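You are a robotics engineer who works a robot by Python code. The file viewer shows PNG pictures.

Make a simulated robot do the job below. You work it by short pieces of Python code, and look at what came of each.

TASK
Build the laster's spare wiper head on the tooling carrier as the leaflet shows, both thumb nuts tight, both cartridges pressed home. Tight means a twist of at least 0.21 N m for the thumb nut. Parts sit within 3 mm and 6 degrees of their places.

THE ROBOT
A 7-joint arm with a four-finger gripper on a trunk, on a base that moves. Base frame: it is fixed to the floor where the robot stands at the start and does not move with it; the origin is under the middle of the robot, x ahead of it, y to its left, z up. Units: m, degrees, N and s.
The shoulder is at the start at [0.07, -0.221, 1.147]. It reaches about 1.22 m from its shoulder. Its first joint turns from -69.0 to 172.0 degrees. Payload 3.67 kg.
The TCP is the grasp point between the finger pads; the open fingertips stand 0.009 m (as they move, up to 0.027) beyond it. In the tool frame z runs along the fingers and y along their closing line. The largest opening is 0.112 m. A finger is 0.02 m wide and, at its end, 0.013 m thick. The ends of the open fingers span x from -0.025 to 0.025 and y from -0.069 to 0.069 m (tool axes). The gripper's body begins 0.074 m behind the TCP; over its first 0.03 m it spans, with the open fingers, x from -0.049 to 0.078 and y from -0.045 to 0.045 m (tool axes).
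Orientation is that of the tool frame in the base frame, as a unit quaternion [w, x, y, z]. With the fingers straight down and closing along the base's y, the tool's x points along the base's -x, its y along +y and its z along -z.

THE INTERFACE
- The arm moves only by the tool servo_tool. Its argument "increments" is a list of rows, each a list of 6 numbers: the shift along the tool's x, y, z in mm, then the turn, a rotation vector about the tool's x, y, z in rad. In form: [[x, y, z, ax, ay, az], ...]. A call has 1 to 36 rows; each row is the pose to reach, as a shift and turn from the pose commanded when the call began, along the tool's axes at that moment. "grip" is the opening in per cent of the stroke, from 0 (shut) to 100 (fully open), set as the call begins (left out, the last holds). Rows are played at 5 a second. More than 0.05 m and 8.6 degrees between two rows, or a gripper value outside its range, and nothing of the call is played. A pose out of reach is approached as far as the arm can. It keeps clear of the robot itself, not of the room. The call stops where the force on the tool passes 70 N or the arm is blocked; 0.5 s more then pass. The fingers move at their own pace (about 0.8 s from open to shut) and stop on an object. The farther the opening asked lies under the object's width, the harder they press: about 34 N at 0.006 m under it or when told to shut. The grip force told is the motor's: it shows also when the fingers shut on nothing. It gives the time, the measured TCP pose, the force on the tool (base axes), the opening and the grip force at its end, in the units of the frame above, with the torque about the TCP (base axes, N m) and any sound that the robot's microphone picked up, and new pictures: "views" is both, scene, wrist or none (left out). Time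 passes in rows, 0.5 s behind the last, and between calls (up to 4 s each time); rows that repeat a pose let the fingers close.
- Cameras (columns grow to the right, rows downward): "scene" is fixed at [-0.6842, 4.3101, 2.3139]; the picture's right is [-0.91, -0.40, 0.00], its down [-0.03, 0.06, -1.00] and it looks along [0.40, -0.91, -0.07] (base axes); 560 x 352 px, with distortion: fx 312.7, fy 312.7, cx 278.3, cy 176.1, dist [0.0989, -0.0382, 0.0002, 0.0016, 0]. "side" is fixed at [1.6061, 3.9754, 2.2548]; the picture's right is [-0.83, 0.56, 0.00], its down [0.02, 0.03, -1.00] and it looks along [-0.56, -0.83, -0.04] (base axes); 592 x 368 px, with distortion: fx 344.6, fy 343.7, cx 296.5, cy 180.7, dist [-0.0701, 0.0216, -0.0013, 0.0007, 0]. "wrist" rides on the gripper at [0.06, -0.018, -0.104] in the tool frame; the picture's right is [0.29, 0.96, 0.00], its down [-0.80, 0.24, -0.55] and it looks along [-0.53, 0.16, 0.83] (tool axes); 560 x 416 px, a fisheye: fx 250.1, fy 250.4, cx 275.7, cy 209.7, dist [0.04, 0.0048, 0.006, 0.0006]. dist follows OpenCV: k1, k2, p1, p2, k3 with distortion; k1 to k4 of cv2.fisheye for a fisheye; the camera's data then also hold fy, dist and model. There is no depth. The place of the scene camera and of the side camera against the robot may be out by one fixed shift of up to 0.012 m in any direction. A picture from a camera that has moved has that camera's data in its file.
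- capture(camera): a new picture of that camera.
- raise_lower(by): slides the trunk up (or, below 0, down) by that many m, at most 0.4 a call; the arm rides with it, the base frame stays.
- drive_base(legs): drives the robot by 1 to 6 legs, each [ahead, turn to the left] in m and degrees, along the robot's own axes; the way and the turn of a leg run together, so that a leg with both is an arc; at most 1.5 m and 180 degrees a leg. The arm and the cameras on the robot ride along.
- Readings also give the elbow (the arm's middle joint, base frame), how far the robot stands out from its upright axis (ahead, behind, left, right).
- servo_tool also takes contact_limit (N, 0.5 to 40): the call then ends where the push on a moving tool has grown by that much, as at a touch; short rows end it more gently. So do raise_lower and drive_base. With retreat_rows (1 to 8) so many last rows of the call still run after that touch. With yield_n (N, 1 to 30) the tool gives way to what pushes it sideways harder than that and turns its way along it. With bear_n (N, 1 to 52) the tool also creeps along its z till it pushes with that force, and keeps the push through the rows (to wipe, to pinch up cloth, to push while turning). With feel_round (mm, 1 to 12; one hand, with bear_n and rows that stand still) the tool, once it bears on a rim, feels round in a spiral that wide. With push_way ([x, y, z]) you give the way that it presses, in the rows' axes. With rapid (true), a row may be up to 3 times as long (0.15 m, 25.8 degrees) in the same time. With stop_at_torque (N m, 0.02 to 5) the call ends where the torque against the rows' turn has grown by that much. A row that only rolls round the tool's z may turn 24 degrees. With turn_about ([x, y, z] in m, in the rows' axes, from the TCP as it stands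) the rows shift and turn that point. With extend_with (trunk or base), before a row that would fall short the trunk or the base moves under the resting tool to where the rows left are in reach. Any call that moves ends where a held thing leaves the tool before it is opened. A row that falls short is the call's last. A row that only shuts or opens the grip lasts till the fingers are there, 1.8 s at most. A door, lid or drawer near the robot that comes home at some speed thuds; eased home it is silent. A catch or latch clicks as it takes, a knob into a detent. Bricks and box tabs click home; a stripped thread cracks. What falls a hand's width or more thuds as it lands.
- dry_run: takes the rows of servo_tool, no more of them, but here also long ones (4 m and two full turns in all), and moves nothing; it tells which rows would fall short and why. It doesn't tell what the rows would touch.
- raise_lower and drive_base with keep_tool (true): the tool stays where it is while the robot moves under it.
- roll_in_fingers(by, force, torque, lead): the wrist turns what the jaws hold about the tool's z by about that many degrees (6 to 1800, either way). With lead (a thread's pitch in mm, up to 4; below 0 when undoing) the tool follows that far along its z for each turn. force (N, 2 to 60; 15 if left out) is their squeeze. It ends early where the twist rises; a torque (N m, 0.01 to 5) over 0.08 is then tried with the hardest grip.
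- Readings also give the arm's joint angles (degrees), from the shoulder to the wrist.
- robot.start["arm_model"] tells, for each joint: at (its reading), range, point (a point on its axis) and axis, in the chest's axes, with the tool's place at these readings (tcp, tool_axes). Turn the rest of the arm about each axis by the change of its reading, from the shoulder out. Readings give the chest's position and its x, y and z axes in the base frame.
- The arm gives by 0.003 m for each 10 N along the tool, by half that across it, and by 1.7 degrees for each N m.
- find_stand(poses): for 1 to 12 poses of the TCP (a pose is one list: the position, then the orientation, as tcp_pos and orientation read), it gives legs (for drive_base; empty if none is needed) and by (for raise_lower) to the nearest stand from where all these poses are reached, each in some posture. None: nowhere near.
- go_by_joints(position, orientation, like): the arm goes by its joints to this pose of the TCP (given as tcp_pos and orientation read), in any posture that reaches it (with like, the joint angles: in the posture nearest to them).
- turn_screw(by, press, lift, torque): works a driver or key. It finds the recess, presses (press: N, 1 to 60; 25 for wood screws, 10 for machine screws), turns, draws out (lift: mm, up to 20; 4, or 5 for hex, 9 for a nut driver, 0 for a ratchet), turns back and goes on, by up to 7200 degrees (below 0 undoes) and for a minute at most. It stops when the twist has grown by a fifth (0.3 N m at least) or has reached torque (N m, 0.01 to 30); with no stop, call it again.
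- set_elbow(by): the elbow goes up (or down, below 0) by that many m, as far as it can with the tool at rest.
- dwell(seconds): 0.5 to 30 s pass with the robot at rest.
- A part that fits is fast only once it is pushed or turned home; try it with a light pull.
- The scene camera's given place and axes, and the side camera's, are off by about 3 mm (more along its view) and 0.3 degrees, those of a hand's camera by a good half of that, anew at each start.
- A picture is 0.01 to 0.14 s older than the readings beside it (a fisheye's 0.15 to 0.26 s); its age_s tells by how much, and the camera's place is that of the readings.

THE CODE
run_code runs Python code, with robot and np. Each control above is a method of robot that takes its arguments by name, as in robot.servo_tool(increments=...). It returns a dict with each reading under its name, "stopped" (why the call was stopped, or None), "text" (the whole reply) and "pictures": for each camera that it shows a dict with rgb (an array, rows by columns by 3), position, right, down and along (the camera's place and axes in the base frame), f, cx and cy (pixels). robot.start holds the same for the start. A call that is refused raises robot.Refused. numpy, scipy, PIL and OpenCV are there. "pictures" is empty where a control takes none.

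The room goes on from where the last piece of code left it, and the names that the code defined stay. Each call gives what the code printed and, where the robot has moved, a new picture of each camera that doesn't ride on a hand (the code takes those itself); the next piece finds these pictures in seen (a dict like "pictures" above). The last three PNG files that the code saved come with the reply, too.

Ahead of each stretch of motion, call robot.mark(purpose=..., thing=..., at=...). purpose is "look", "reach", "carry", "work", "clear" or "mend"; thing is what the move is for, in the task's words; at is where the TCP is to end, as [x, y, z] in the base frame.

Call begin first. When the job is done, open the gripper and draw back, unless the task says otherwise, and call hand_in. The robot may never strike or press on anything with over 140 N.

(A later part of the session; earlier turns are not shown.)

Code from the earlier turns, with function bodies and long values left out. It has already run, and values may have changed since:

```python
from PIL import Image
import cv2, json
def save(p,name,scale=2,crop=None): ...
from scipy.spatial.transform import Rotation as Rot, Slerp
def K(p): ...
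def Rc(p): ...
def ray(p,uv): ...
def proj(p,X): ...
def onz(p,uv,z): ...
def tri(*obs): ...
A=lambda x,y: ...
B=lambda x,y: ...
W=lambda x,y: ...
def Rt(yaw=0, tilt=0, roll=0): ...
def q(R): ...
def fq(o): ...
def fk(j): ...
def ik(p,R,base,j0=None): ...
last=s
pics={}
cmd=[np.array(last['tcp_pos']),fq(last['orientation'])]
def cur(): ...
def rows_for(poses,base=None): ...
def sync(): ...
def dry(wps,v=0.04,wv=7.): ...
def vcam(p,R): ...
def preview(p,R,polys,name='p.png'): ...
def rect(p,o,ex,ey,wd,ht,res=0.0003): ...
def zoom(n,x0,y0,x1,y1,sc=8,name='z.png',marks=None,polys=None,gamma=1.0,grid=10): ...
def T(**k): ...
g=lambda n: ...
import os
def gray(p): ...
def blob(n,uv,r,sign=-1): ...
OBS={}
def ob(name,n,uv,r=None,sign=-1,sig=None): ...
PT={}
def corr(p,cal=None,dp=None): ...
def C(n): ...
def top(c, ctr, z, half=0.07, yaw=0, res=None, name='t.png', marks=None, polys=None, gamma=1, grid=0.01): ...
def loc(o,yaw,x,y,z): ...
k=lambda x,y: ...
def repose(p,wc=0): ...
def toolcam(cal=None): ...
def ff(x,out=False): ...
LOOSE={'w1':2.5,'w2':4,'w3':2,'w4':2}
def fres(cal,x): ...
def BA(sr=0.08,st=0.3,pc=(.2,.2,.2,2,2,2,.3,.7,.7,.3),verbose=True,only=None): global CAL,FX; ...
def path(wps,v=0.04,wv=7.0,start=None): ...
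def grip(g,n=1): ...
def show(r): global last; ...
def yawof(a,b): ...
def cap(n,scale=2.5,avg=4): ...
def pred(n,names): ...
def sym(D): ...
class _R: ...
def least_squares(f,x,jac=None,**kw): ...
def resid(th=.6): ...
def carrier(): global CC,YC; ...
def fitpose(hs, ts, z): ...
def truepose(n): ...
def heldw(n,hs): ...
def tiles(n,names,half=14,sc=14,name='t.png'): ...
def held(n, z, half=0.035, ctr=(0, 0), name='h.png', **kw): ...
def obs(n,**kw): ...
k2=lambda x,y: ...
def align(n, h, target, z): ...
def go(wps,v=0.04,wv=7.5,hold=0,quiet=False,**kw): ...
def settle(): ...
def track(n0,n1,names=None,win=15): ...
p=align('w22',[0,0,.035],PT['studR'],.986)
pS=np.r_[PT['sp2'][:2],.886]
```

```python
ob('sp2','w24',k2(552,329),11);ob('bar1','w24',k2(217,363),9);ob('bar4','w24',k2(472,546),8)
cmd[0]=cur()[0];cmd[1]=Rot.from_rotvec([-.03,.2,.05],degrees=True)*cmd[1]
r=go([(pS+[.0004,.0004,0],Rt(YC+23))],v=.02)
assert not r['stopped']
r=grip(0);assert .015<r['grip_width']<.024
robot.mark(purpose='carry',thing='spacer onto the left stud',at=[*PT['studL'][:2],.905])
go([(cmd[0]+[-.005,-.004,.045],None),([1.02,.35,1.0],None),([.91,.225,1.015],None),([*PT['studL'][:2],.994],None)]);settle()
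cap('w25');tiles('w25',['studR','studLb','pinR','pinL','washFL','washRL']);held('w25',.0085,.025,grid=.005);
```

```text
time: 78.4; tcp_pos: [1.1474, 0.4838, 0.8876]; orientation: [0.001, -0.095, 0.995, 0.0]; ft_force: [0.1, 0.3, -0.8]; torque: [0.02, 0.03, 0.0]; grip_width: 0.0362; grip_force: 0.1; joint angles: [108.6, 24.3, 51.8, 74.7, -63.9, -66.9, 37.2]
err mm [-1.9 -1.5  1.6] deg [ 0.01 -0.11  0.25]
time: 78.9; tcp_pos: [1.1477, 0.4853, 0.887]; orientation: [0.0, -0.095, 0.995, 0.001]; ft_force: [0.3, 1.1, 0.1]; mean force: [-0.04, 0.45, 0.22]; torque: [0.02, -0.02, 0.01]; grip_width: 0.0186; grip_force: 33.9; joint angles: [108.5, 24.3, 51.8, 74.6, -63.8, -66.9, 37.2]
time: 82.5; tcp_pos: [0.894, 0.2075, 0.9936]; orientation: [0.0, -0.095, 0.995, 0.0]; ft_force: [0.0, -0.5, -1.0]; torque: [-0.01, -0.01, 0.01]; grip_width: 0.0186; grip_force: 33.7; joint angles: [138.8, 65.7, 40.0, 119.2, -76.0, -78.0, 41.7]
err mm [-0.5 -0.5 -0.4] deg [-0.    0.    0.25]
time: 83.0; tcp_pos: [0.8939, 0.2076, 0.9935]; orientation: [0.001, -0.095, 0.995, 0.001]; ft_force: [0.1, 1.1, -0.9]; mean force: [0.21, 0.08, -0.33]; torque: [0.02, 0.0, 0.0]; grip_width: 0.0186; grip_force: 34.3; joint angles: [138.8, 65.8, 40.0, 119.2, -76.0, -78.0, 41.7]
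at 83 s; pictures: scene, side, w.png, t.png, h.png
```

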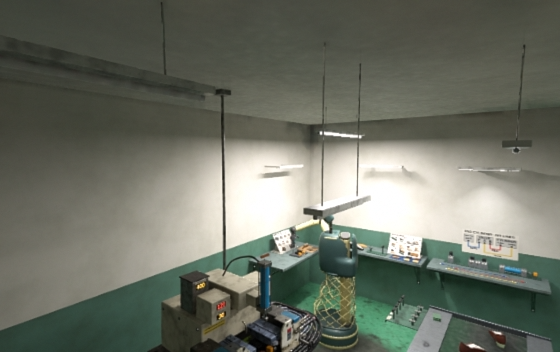

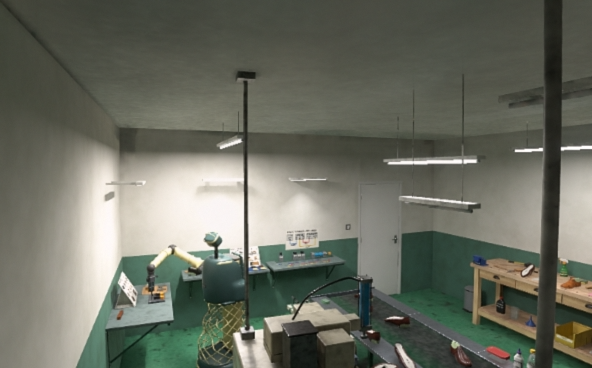

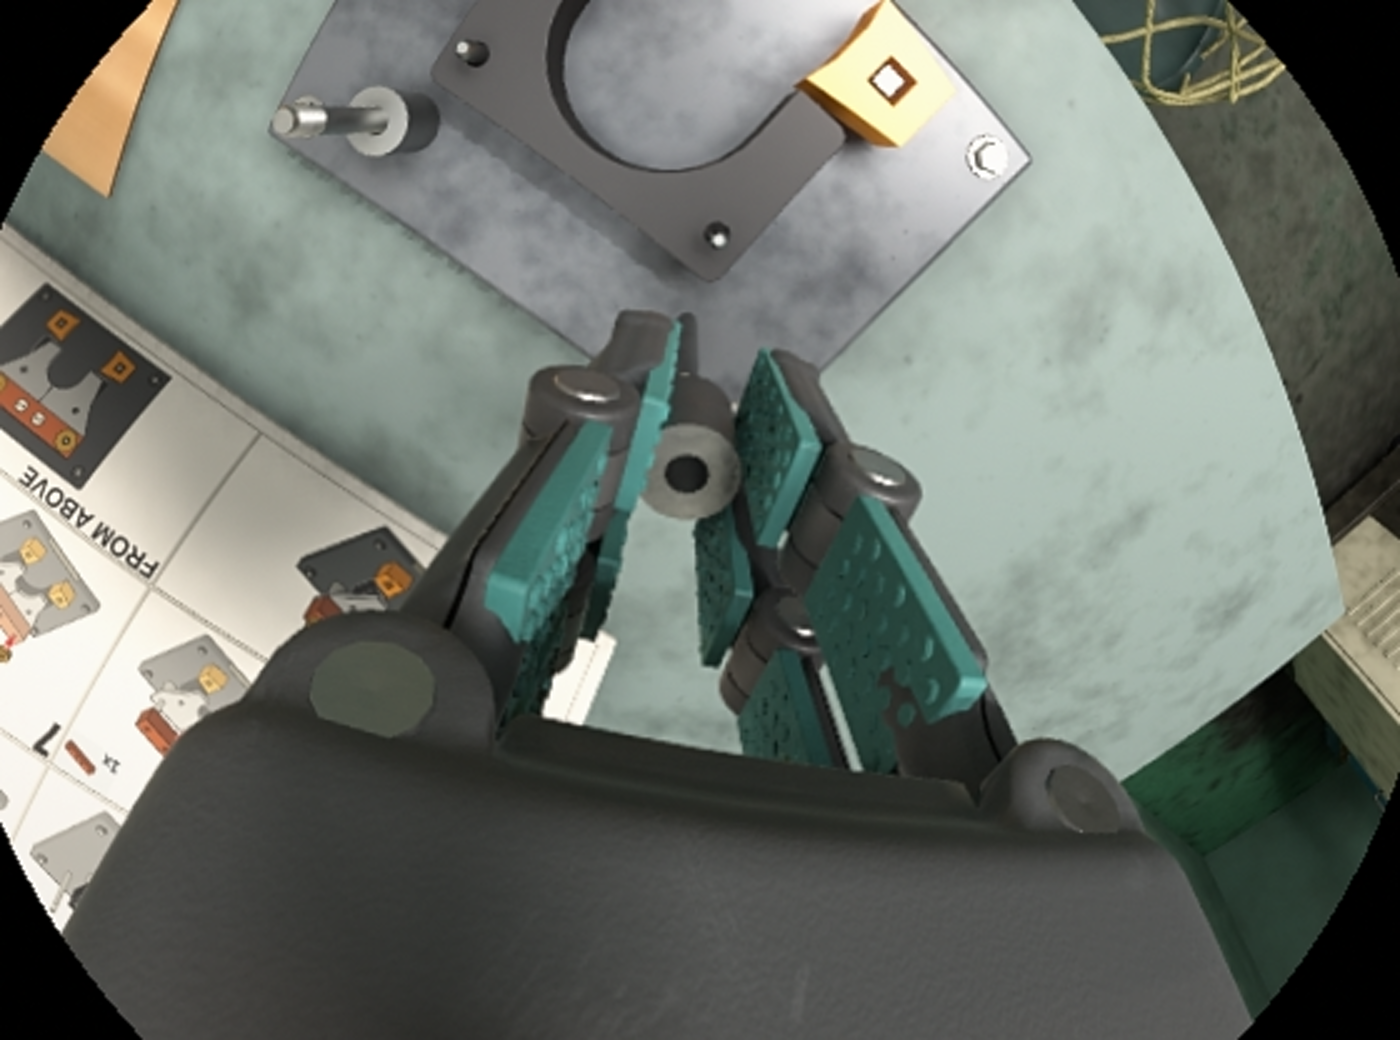

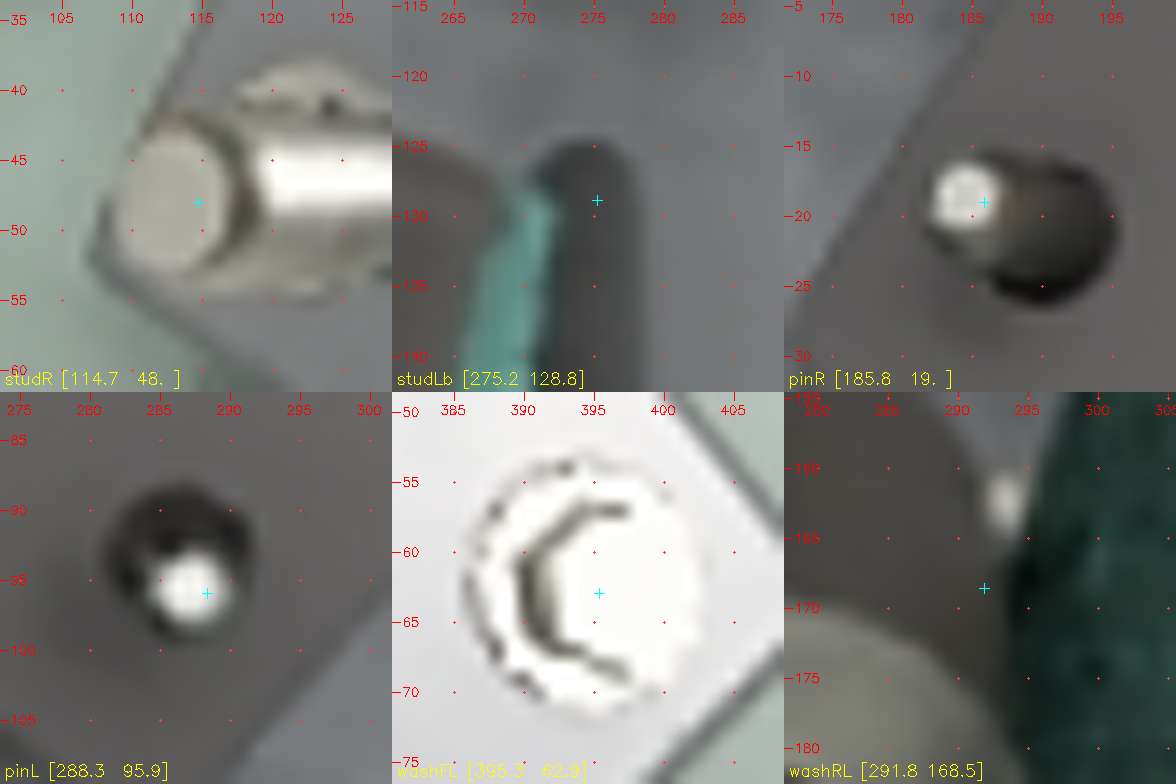

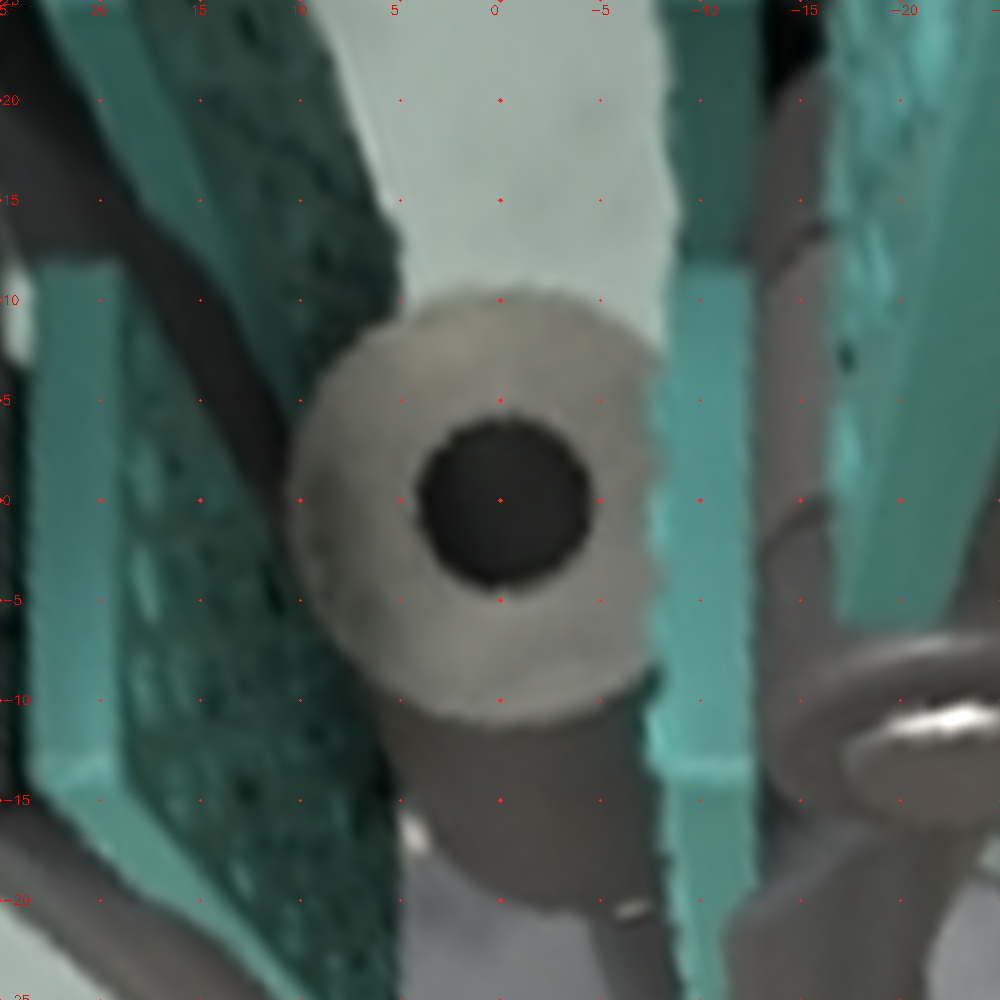

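```python
obs('w25',studR=(112.7,47.9),studLb=(274.2,128.2),pinR=(184.6,18.5),pinL=(287.1,95.7),washFL=(394.3,62.3))
BA(sr=.1,st=.8,only=['stud'])
p=align('w25',[0,-.0002,.036],PT['studL'],.990)
r=go([(p,None),([p[0],p[1],.901],None)],v=.005,contact_limit=7)
```

```text
cost 99 dof 281
CAL [-0.01 -0.16  0.04 -0.78  2.55  2.35  0.02 -0.42 -0.1  -0.14] +- [0.1  0.11 0.05 0.22 0.17 0.56 0.14 0.51 0.45 0.11]
w22 [-0.03 -0.01  0.03 -0.   -0.12  0.05] rms 0.17
w24 [-0.    0.01 -0.02 -0.17 -0.23  0.14] rms 0.04
w25 [ 0.07 -0.01 -0.   -0.14  0.66 -0.25] rms 0.18
studL [0.8945 0.2079 0.9487] [0.3 0.3 0.7]
studR [0.868  0.0871 0.9487] [0.3 0.3 0.7]
studLb [0.8945 0.2079 0.8693] [0.3 0.3 0.8]
studRb [0.868  0.0871 0.8693] [0.3 0.3 0.8]
offset mm [-0.59  0.37  8.56] true-cmd [-0.7   0.38 -0.71] rot [ 0.19 -0.11  0.24]
time: 84.9; tcp_pos: [0.8936, 0.2089, 0.9723]; orientation: [0.001, -0.095, 0.995, 0.0]; ft_force: [1.0, -1.9, -0.2]; torque: [-0.08, -0.04, -0.04]; grip_width: 0.0186; grip_force: 33.6; joint angles: [137.6, 65.4, 38.7, 119.5, -77.4, -75.8, 42.1]; stopped in row 7: the force on the tool changed by as much as was asked; the commanded pose now lies on the row's line, as far along as the tool got
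at 85 s; pictures: scene, side
```

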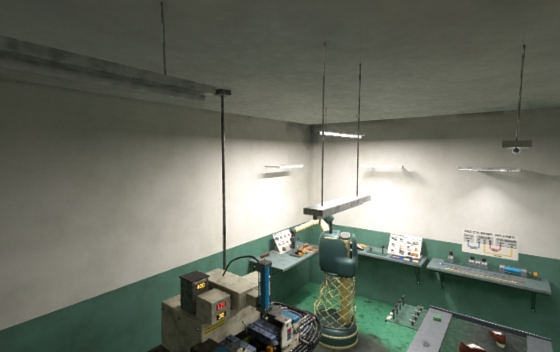

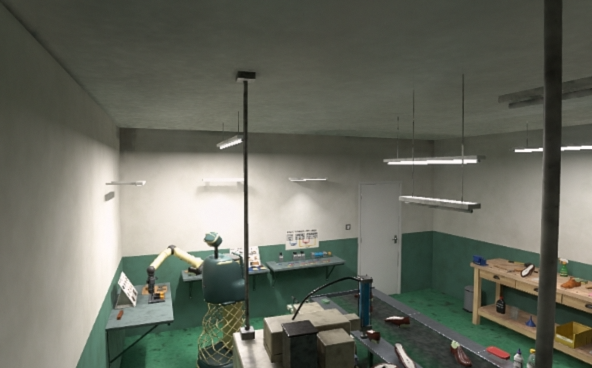

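```python
p=cmd[0]+[.0003,-.0005,-.001]
r=go([(p,None),([p[0],p[1],.901],None)],v=.005,contact_limit=9)
```

```text
time: 86.0; tcp_pos: [0.8944, 0.2076, 0.972]; orientation: [0.0, -0.095, 0.995, 0.001]; ft_force: [0.5, -0.2, -0.4]; torque: [0.01, -0.02, -0.01]; grip_width: 0.0186; grip_force: 33.9; joint angles: [137.8, 65.4, 38.4, 119.4, -77.3, -75.6, 42.0]; stopped in row 3: the force on the tool changed by as much as was asked; the commanded pose now lies on the row's line, as far along as the tool got
at 86 s; pictures: scene, side
```

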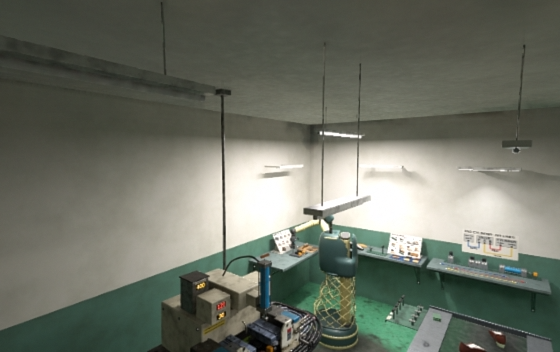

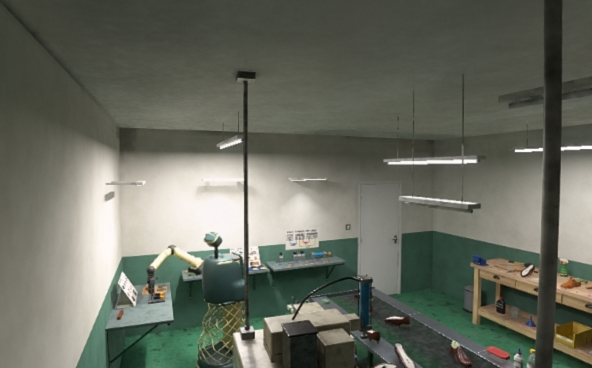

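```python
cap('w26');tiles('w26',['studR','studLb','pinR','pinL','washFL','postL']);held('w26',.0085,.03,grid=.005);
```

```text
at 86 s; pictures: w.png, t.png, h.png
```

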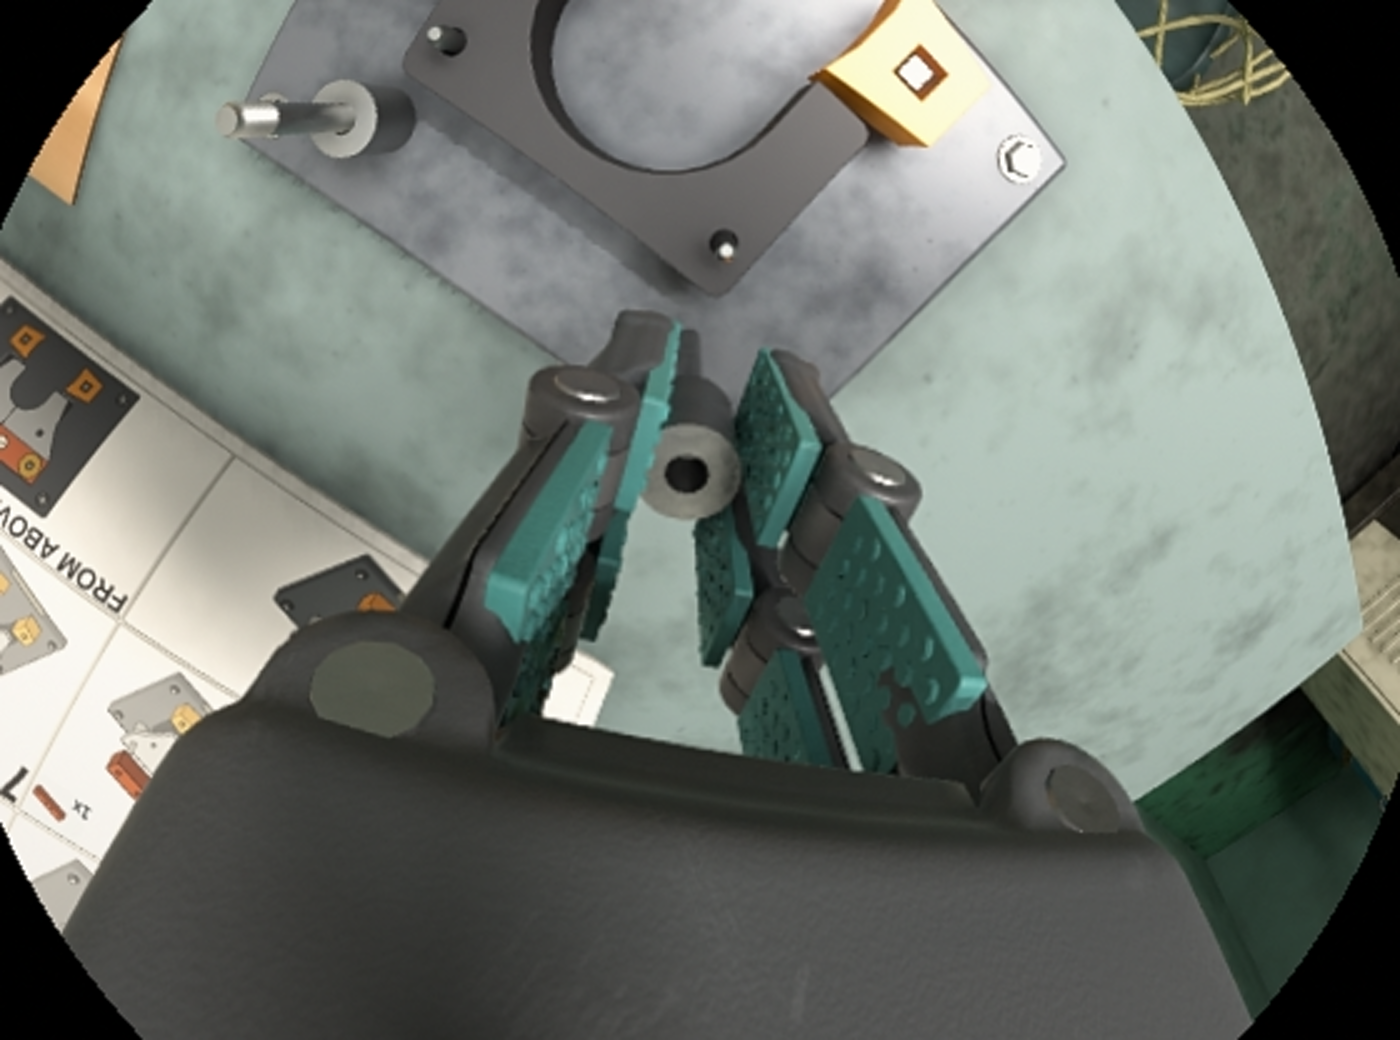

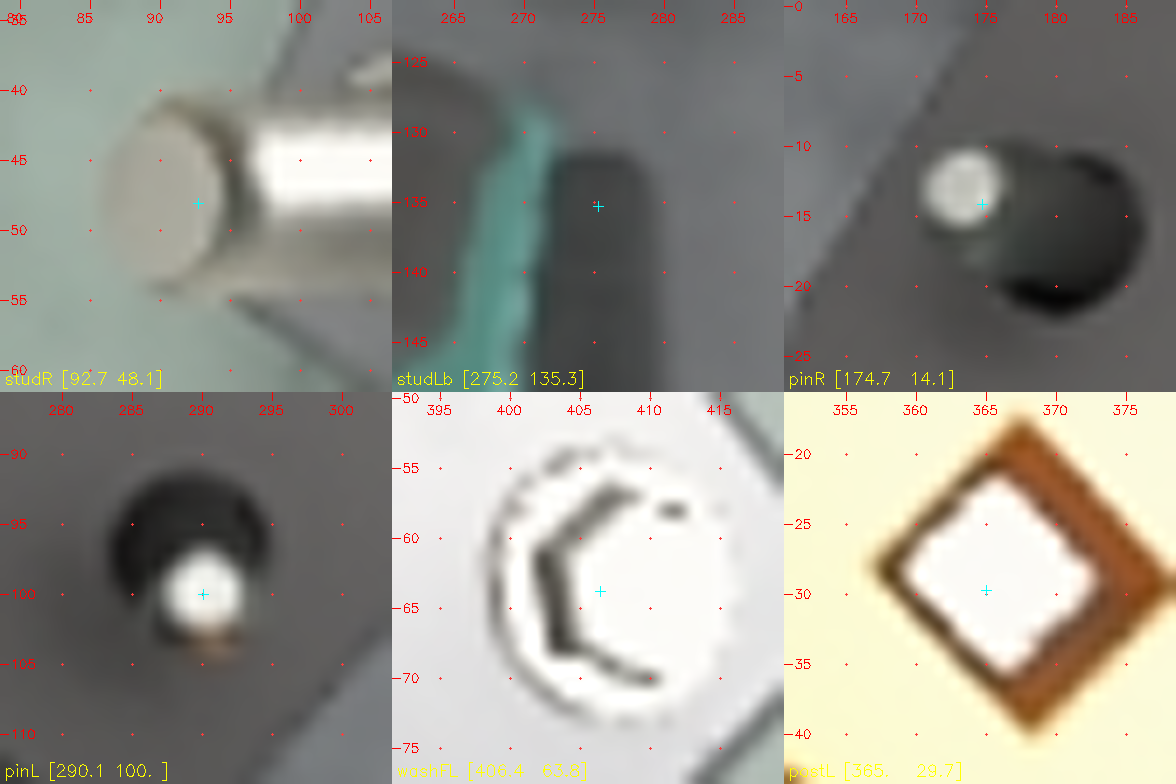

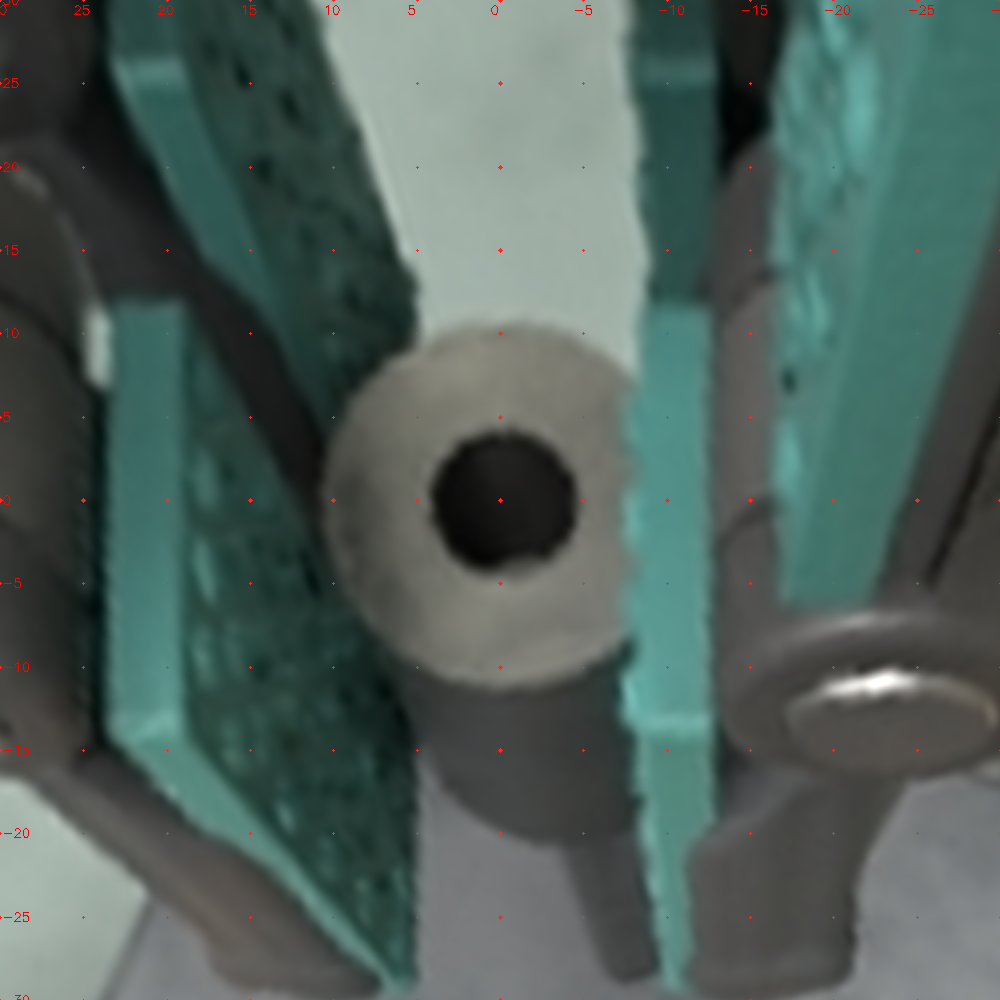

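```python
obs('w26',studR=(90.1,47.7),studLb=(275,135.2),pinR=(173.3,13),pinL=(290,99.8),washFL=(407.1,63.2),postL=(365.9,28.6))
BA(sr=.1,st=.8,only=['stud'])
c0=cmd[0].copy();p=align('w26',[0,0,.036],PT['studL'],.973)
def circ(c,r,n=60):
    a=np.linspace(0,2*np.pi,n);return np.array(c)+r*np.c_[np.cos(a),np.sin(a),0*a]
def zheld(n,polys,box=(240,120,320,220),sc=11,name='z.png',**kw):
    c=toolcam();c['rgb']=pics[n]['rgb'];zoom(c,*box,sc,name,polys=polys,**kw)
tp,tR=truepose('w26');tl=lambda X:tR.inv().apply(X-tp)
zheld('w26',[circ([0,0,.0088],.011),circ([0,0,.036],.011),tl(circ(PT['studLb'],.004))],gamma=.6)
```

```text
cost 103 dof 293
CAL [-0.02 -0.16  0.05 -0.77  2.53  2.37  0.02 -0.42 -0.09 -0.13] +- [0.09 0.11 0.05 0.21 0.17 0.56 0.14 0.51 0.45 0.11]
w24 [-0.    0.01 -0.02 -0.17 -0.23  0.16] rms 0.05
w25 [ 0.06 -0.    0.   -0.17  0.63 -0.14] rms 0.17
w26 [ 0.03 -0.03 -0.02  0.18  0.23 -1.63] rms 0.1
studL [0.8945 0.2079 0.9489] [0.3 0.3 0.6]
studR [0.868  0.0871 0.9489] [0.3 0.3 0.6]
studLb [0.8945 0.2079 0.8694] [0.3 0.3 0.8]
studRb [0.868  0.0871 0.8694] [0.3 0.3 0.8]
offset mm [  0.21   0.05 -14.45] true-cmd [ 0.24 -0.07 -1.52] rot [ 0.15 -0.02  0.23]
at 86 s; pictures: z.png
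```

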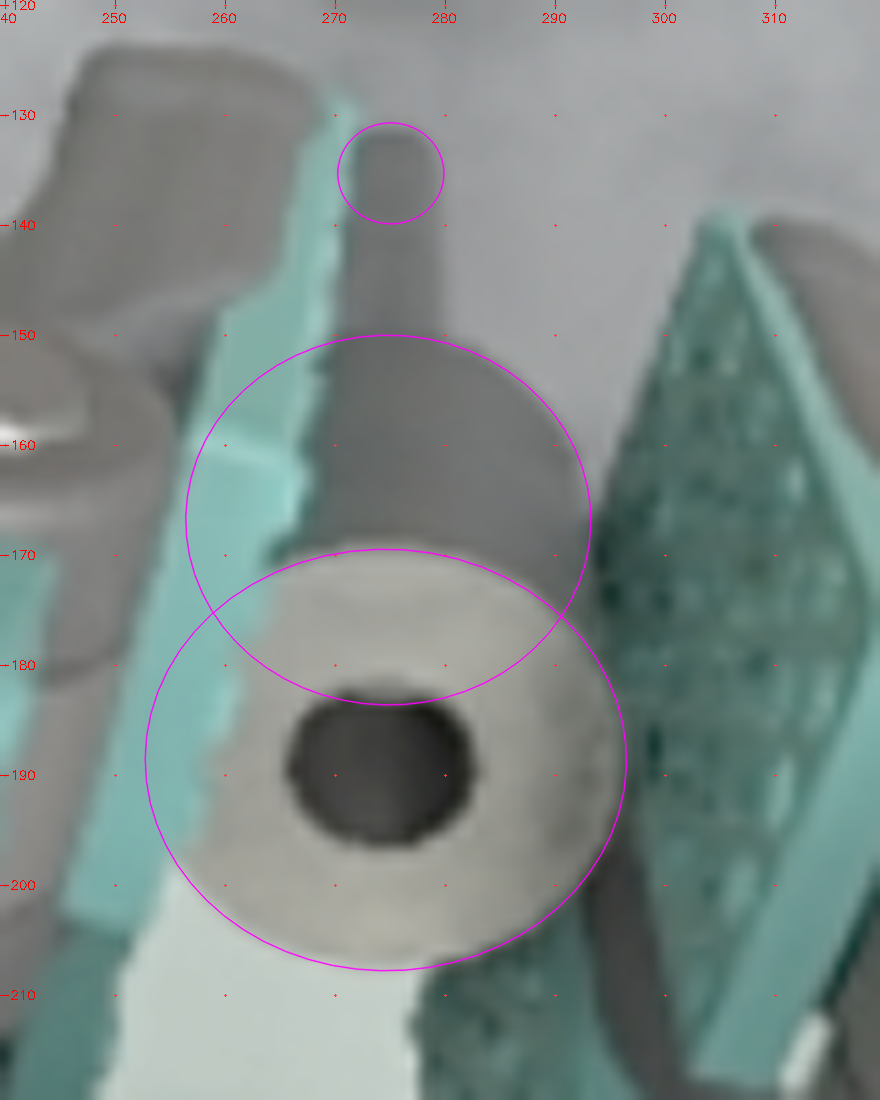

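```python
cmd[0][2]=.972
r=go([([p[0],p[1],.9718],None),([p[0],p[1],.901],None)],v=.005,contact_limit=9)
```

```text
time: 89.9; tcp_pos: [0.8949, 0.2077, 0.9056]; orientation: [0.001, -0.095, 0.995, 0.0]; ft_force: [-0.1, 0.2, 2.2]; torque: [-0.04, -0.01, -0.01]; grip_width: 0.0186; grip_force: 34.1; joint angles: [132.7, 64.6, 36.0, 119.6, -81.7, -69.5, 43.3]; stopped in row 16: the force on the tool changed by as much as was asked; the commanded pose now lies on the row's line, as far along as the tool got
at 90 s; pictures: scene, side
```

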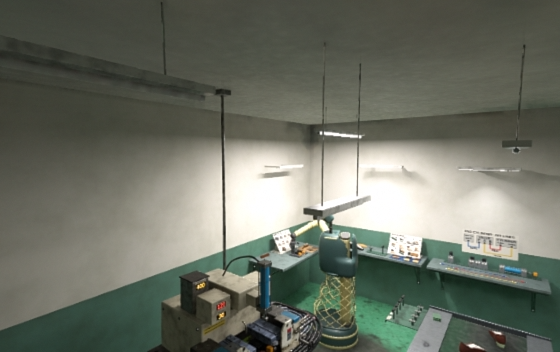

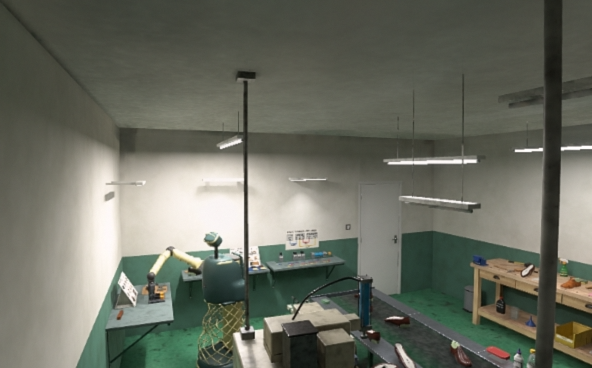

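```python
relL=loc([0,0],-YC,*(PT['studL']-PT['pinL'])[:2],0);aL=np.degrees(np.arctan2(relL[1],relL[0]));print(relL,aL)
yWL=yawof(PT['wLh'],PT['wLp'])-aL;print(yWL,np.linalg.norm(PT['wLh']-PT['wLp']),PT['wLp'])
top('w17',PT['wLp'],.8687,.07,yWL,name='a.png');top('w21',PT['wLp'],.8687,.07,yWL,name='b.png');zoom('w18',0,40,120,300,5,'c.png');
for a in('washFL','postL','studL','washRL'): print(a,loc([0,0],-YC,*(PT[a]-CC)[:2],0))
print(tri((C('w17'),k(286,114)),(C('w1'),k2(146,182))),tri((C('w20'),k(446,529)),(C('w2'),(139.5,102.5)),(C('w1'),k2(90,358))))
```

```text
[0.0338 0.0159 0.    ] 25.151191609246705
-20.58718165210861 0.0375025026029813 [ 0.7286 -0.0791  0.8689]
washFL [-0.086   0.1001  0.    ]
postL [-0.0719  0.0533  0.    ]
studL [0.0339 0.0619 0.    ]
washRL [0.054  0.1001 0.    ]
(array([ 0.6841, -0.0096,  0.8494]), [[-0.0, -0.0], [0.0, 0.0]]) (array([ 0.9489, -0.0702,  0.8464]), [[1.0, 0.0], [-0.4, -0.8], [-0.2, 0.4]])
at 90 s; pictures: a.png, b.png, c.png
```

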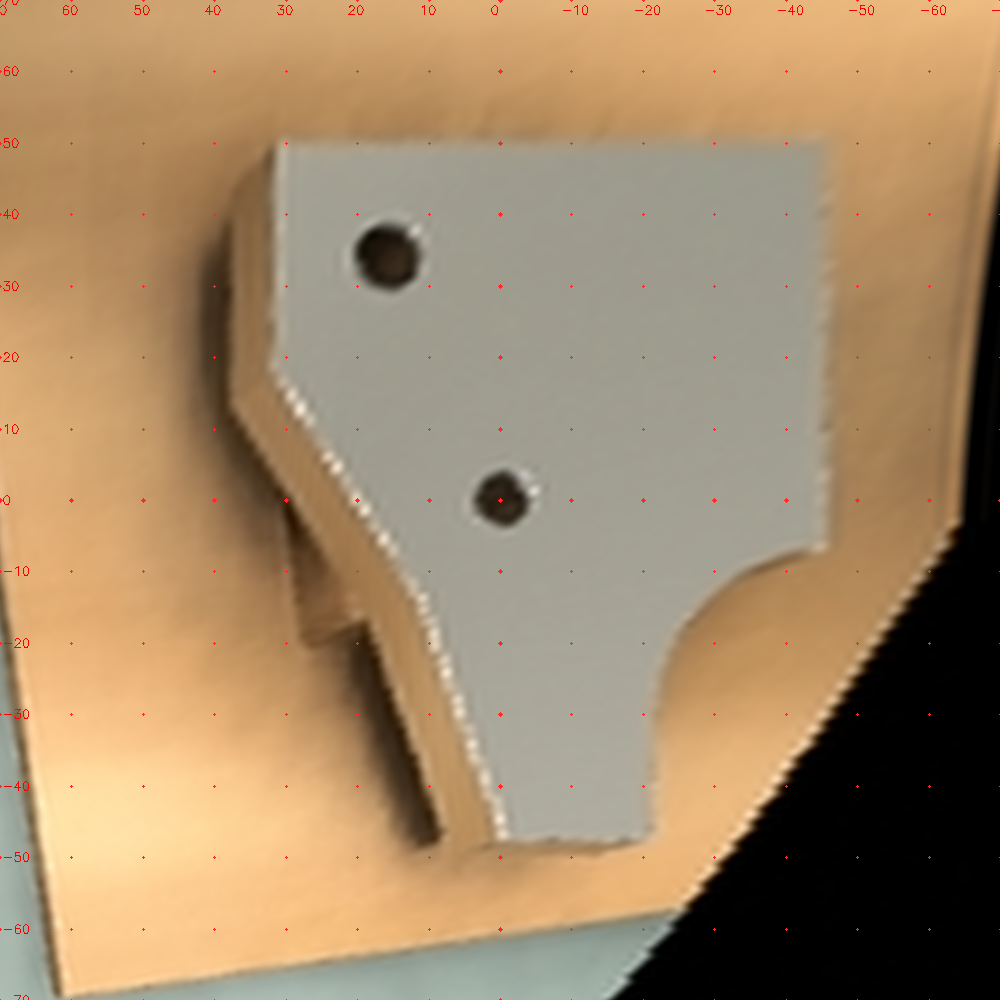

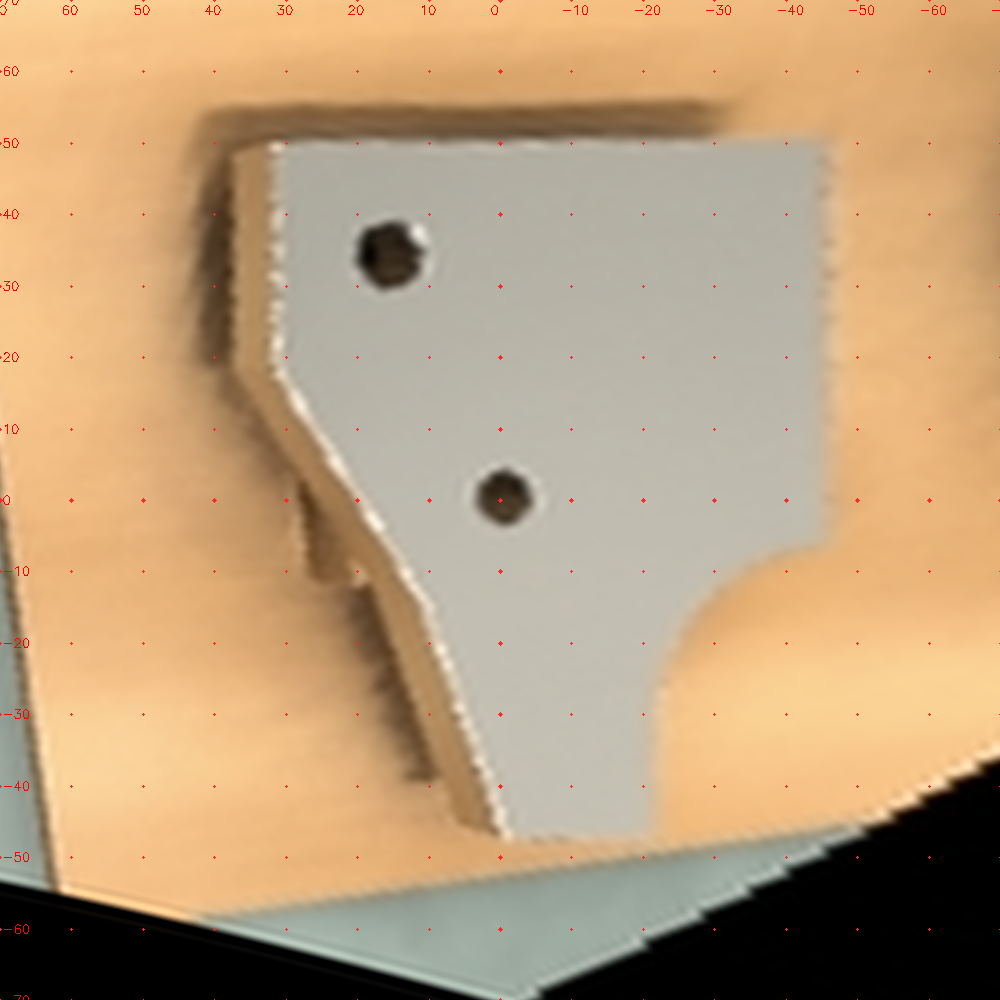

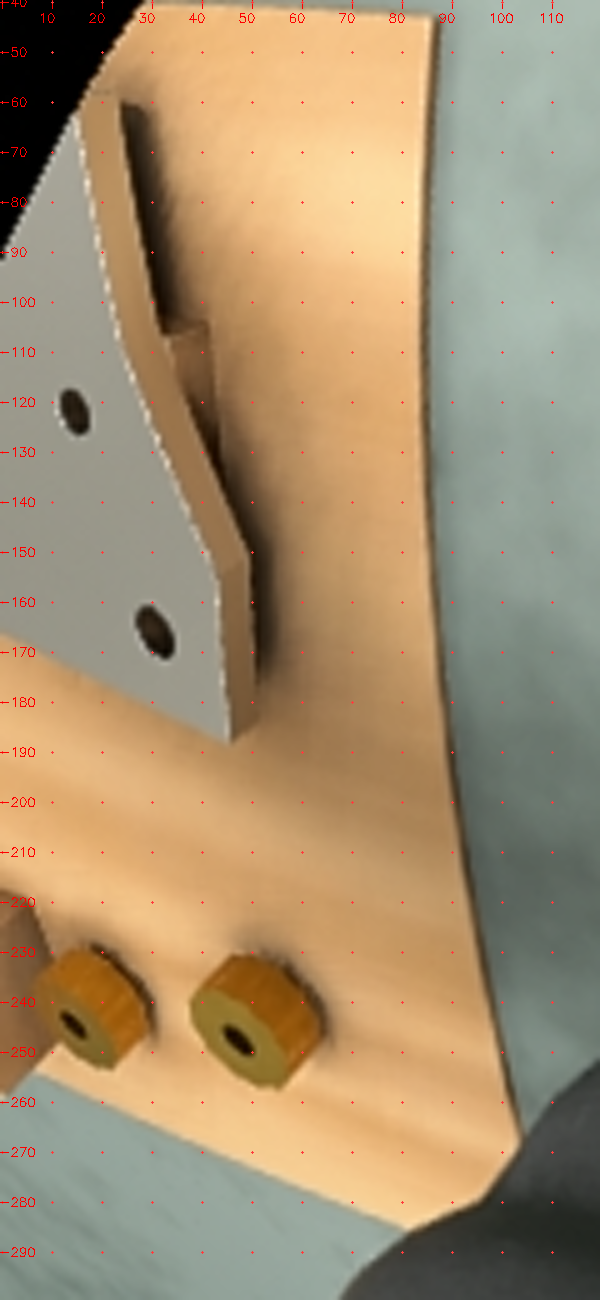

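```python
tc=toolcam()
def onx(uv,x=.025):
    d=ray(tc,uv);t=(x-tc['position'][0])/d[0];return ((tc['position']+t*d)*1000).round(1)
ims=[]
for n in('w5','w15'):
    c=dict(tc);c['rgb']=pics[n]['rgb']
    im=rect(c,[.025,-.09,-.08],np.array([0,1.,0]),np.array([0,0,1.]),.18,.11,.00015);im=(255*(im/255)**.7).astype(np.uint8)
    for y in range(-80,90,10):
        cv2.putText(im,str(y),(int((y+90)/.15)-10,12),0,.4,(255,0,0))
        for z in range(-70,30,10): cv2.circle(im,(int((y+90)/.15),int((z+80)/.15)),1,(255,0,0),-1)
    for z in range(-70,30,10): cv2.putText(im,str(z),(2,int((z+80)/.15)+4),0,.4,(255,0,0))
    ims.append(im)
Image.fromarray(np.vstack(ims)).save('a.png')
```

```text
at 90 s; pictures: a.png
```

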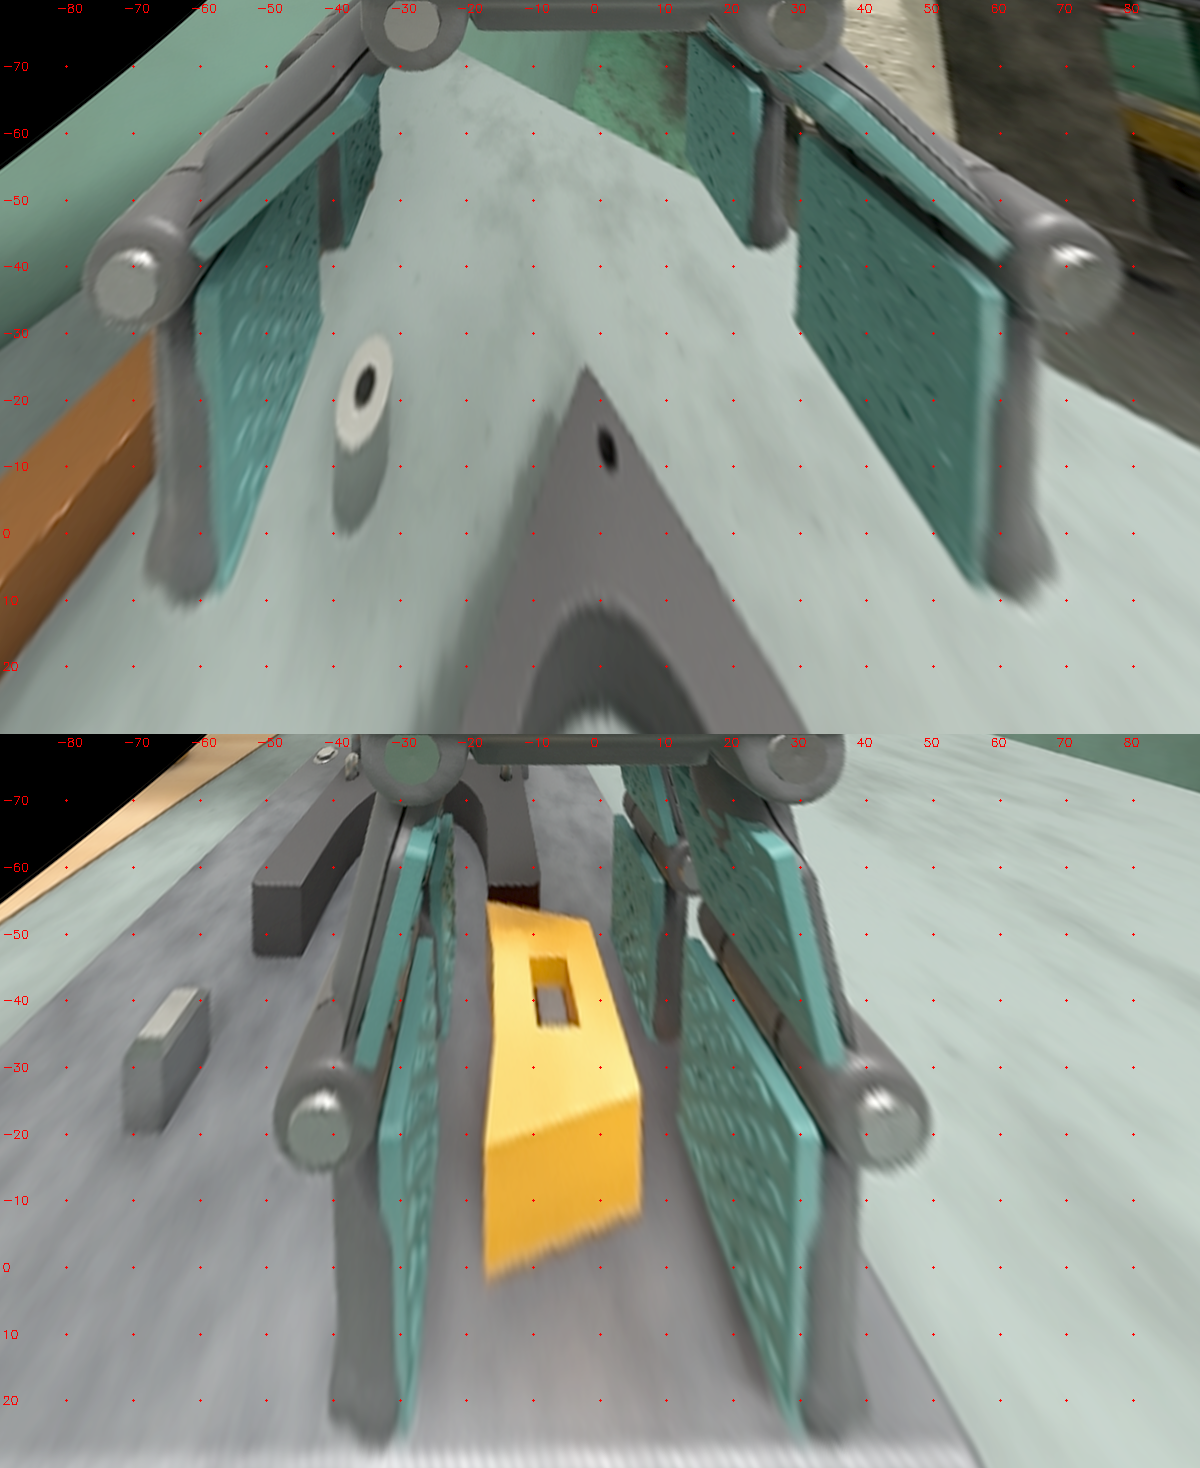

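```python
pW=loc(PT['wLp'],yWL,.0012,-.0105,.878)
wp=[([cmd[0][0],cmd[0][1],1.0],None),([.87,.15,1.01],Rt(22)),([.75,-.05,.97],Rt(yWL+90-5)),(pW+[0,0,.035],Rt(yWL+90))]
dry(wp+[([.69,-.22,.88],Rt(80))])
```

```text
every row is in reach
at 90 s; pictures: scene, side
```

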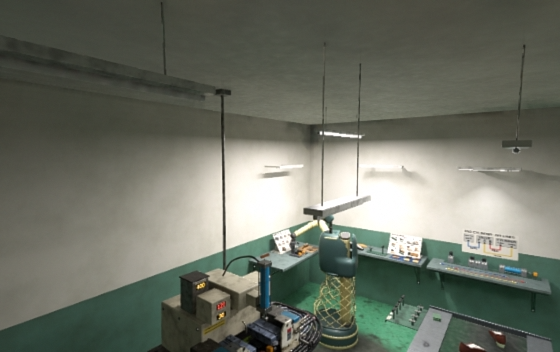

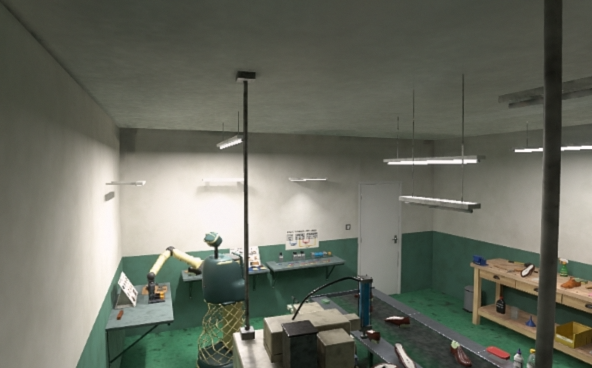

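```python
robot.mark(purpose='clear',thing='spacer',at=[0.8945,0.208,1.0])
grip(32)
cmd[1]=Rot.from_rotvec([.08,0,.22],degrees=True)*cmd[1]
robot.mark(purpose='reach',thing='left wiper plate (step 5)',at=list(pW))
go(wp,grip=100);settle();print(last['elbow'],last['chest position'])
cap('w27',2.5);top('w27',PT['wLp'],.8689,.07,yWL,name='b.png');
```

```text
time: 90.4; tcp_pos: [0.8954, 0.2081, 0.905]; orientation: [0.001, -0.095, 0.995, 0.001]; ft_force: [0.3, 0.2, 0.4]; mean force: [0.1, 0.24, 0.64]; torque: [0.01, 0.0, 0.01]; grip_width: 0.036; grip_force: 0.0; joint angles: [132.7, 64.6, 36.0, 119.7, -81.7, -69.5, 43.4]
time: 93.7; tcp_pos: [0.7255, -0.0895, 0.9135]; orientation: [0.001, -0.568, 0.823, 0.0]; ft_force: [-0.1, -0.6, 0.4]; torque: [0.03, -0.03, 0.04]; grip_width: 0.1117; grip_force: 0.0; joint angles: [125.6, 113.9, 64.0, 123.2, -97.8, -103.3, -48.7]
err mm [-0.6 -0.1  0.5] deg [ 0.07 -0.09 -0.19]
time: 94.2; tcp_pos: [0.7256, -0.0896, 0.9133]; orientation: [0.001, -0.568, 0.823, 0.0]; ft_force: [0.0, -0.4, 0.3]; mean force: [0.5, 0.08, 0.2]; torque: [-0.01, 0.01, -0.01]; grip_width: 0.1117; grip_force: 0.0; joint angles: [125.7, 113.9, 64.0, 123.0, -97.8, -103.3, -48.8]
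[0.2712, -0.2164, 1.0288] [0.229, 0.4926, 1.1483]
at 94 s; pictures: scene, side, w.png, b.png
```

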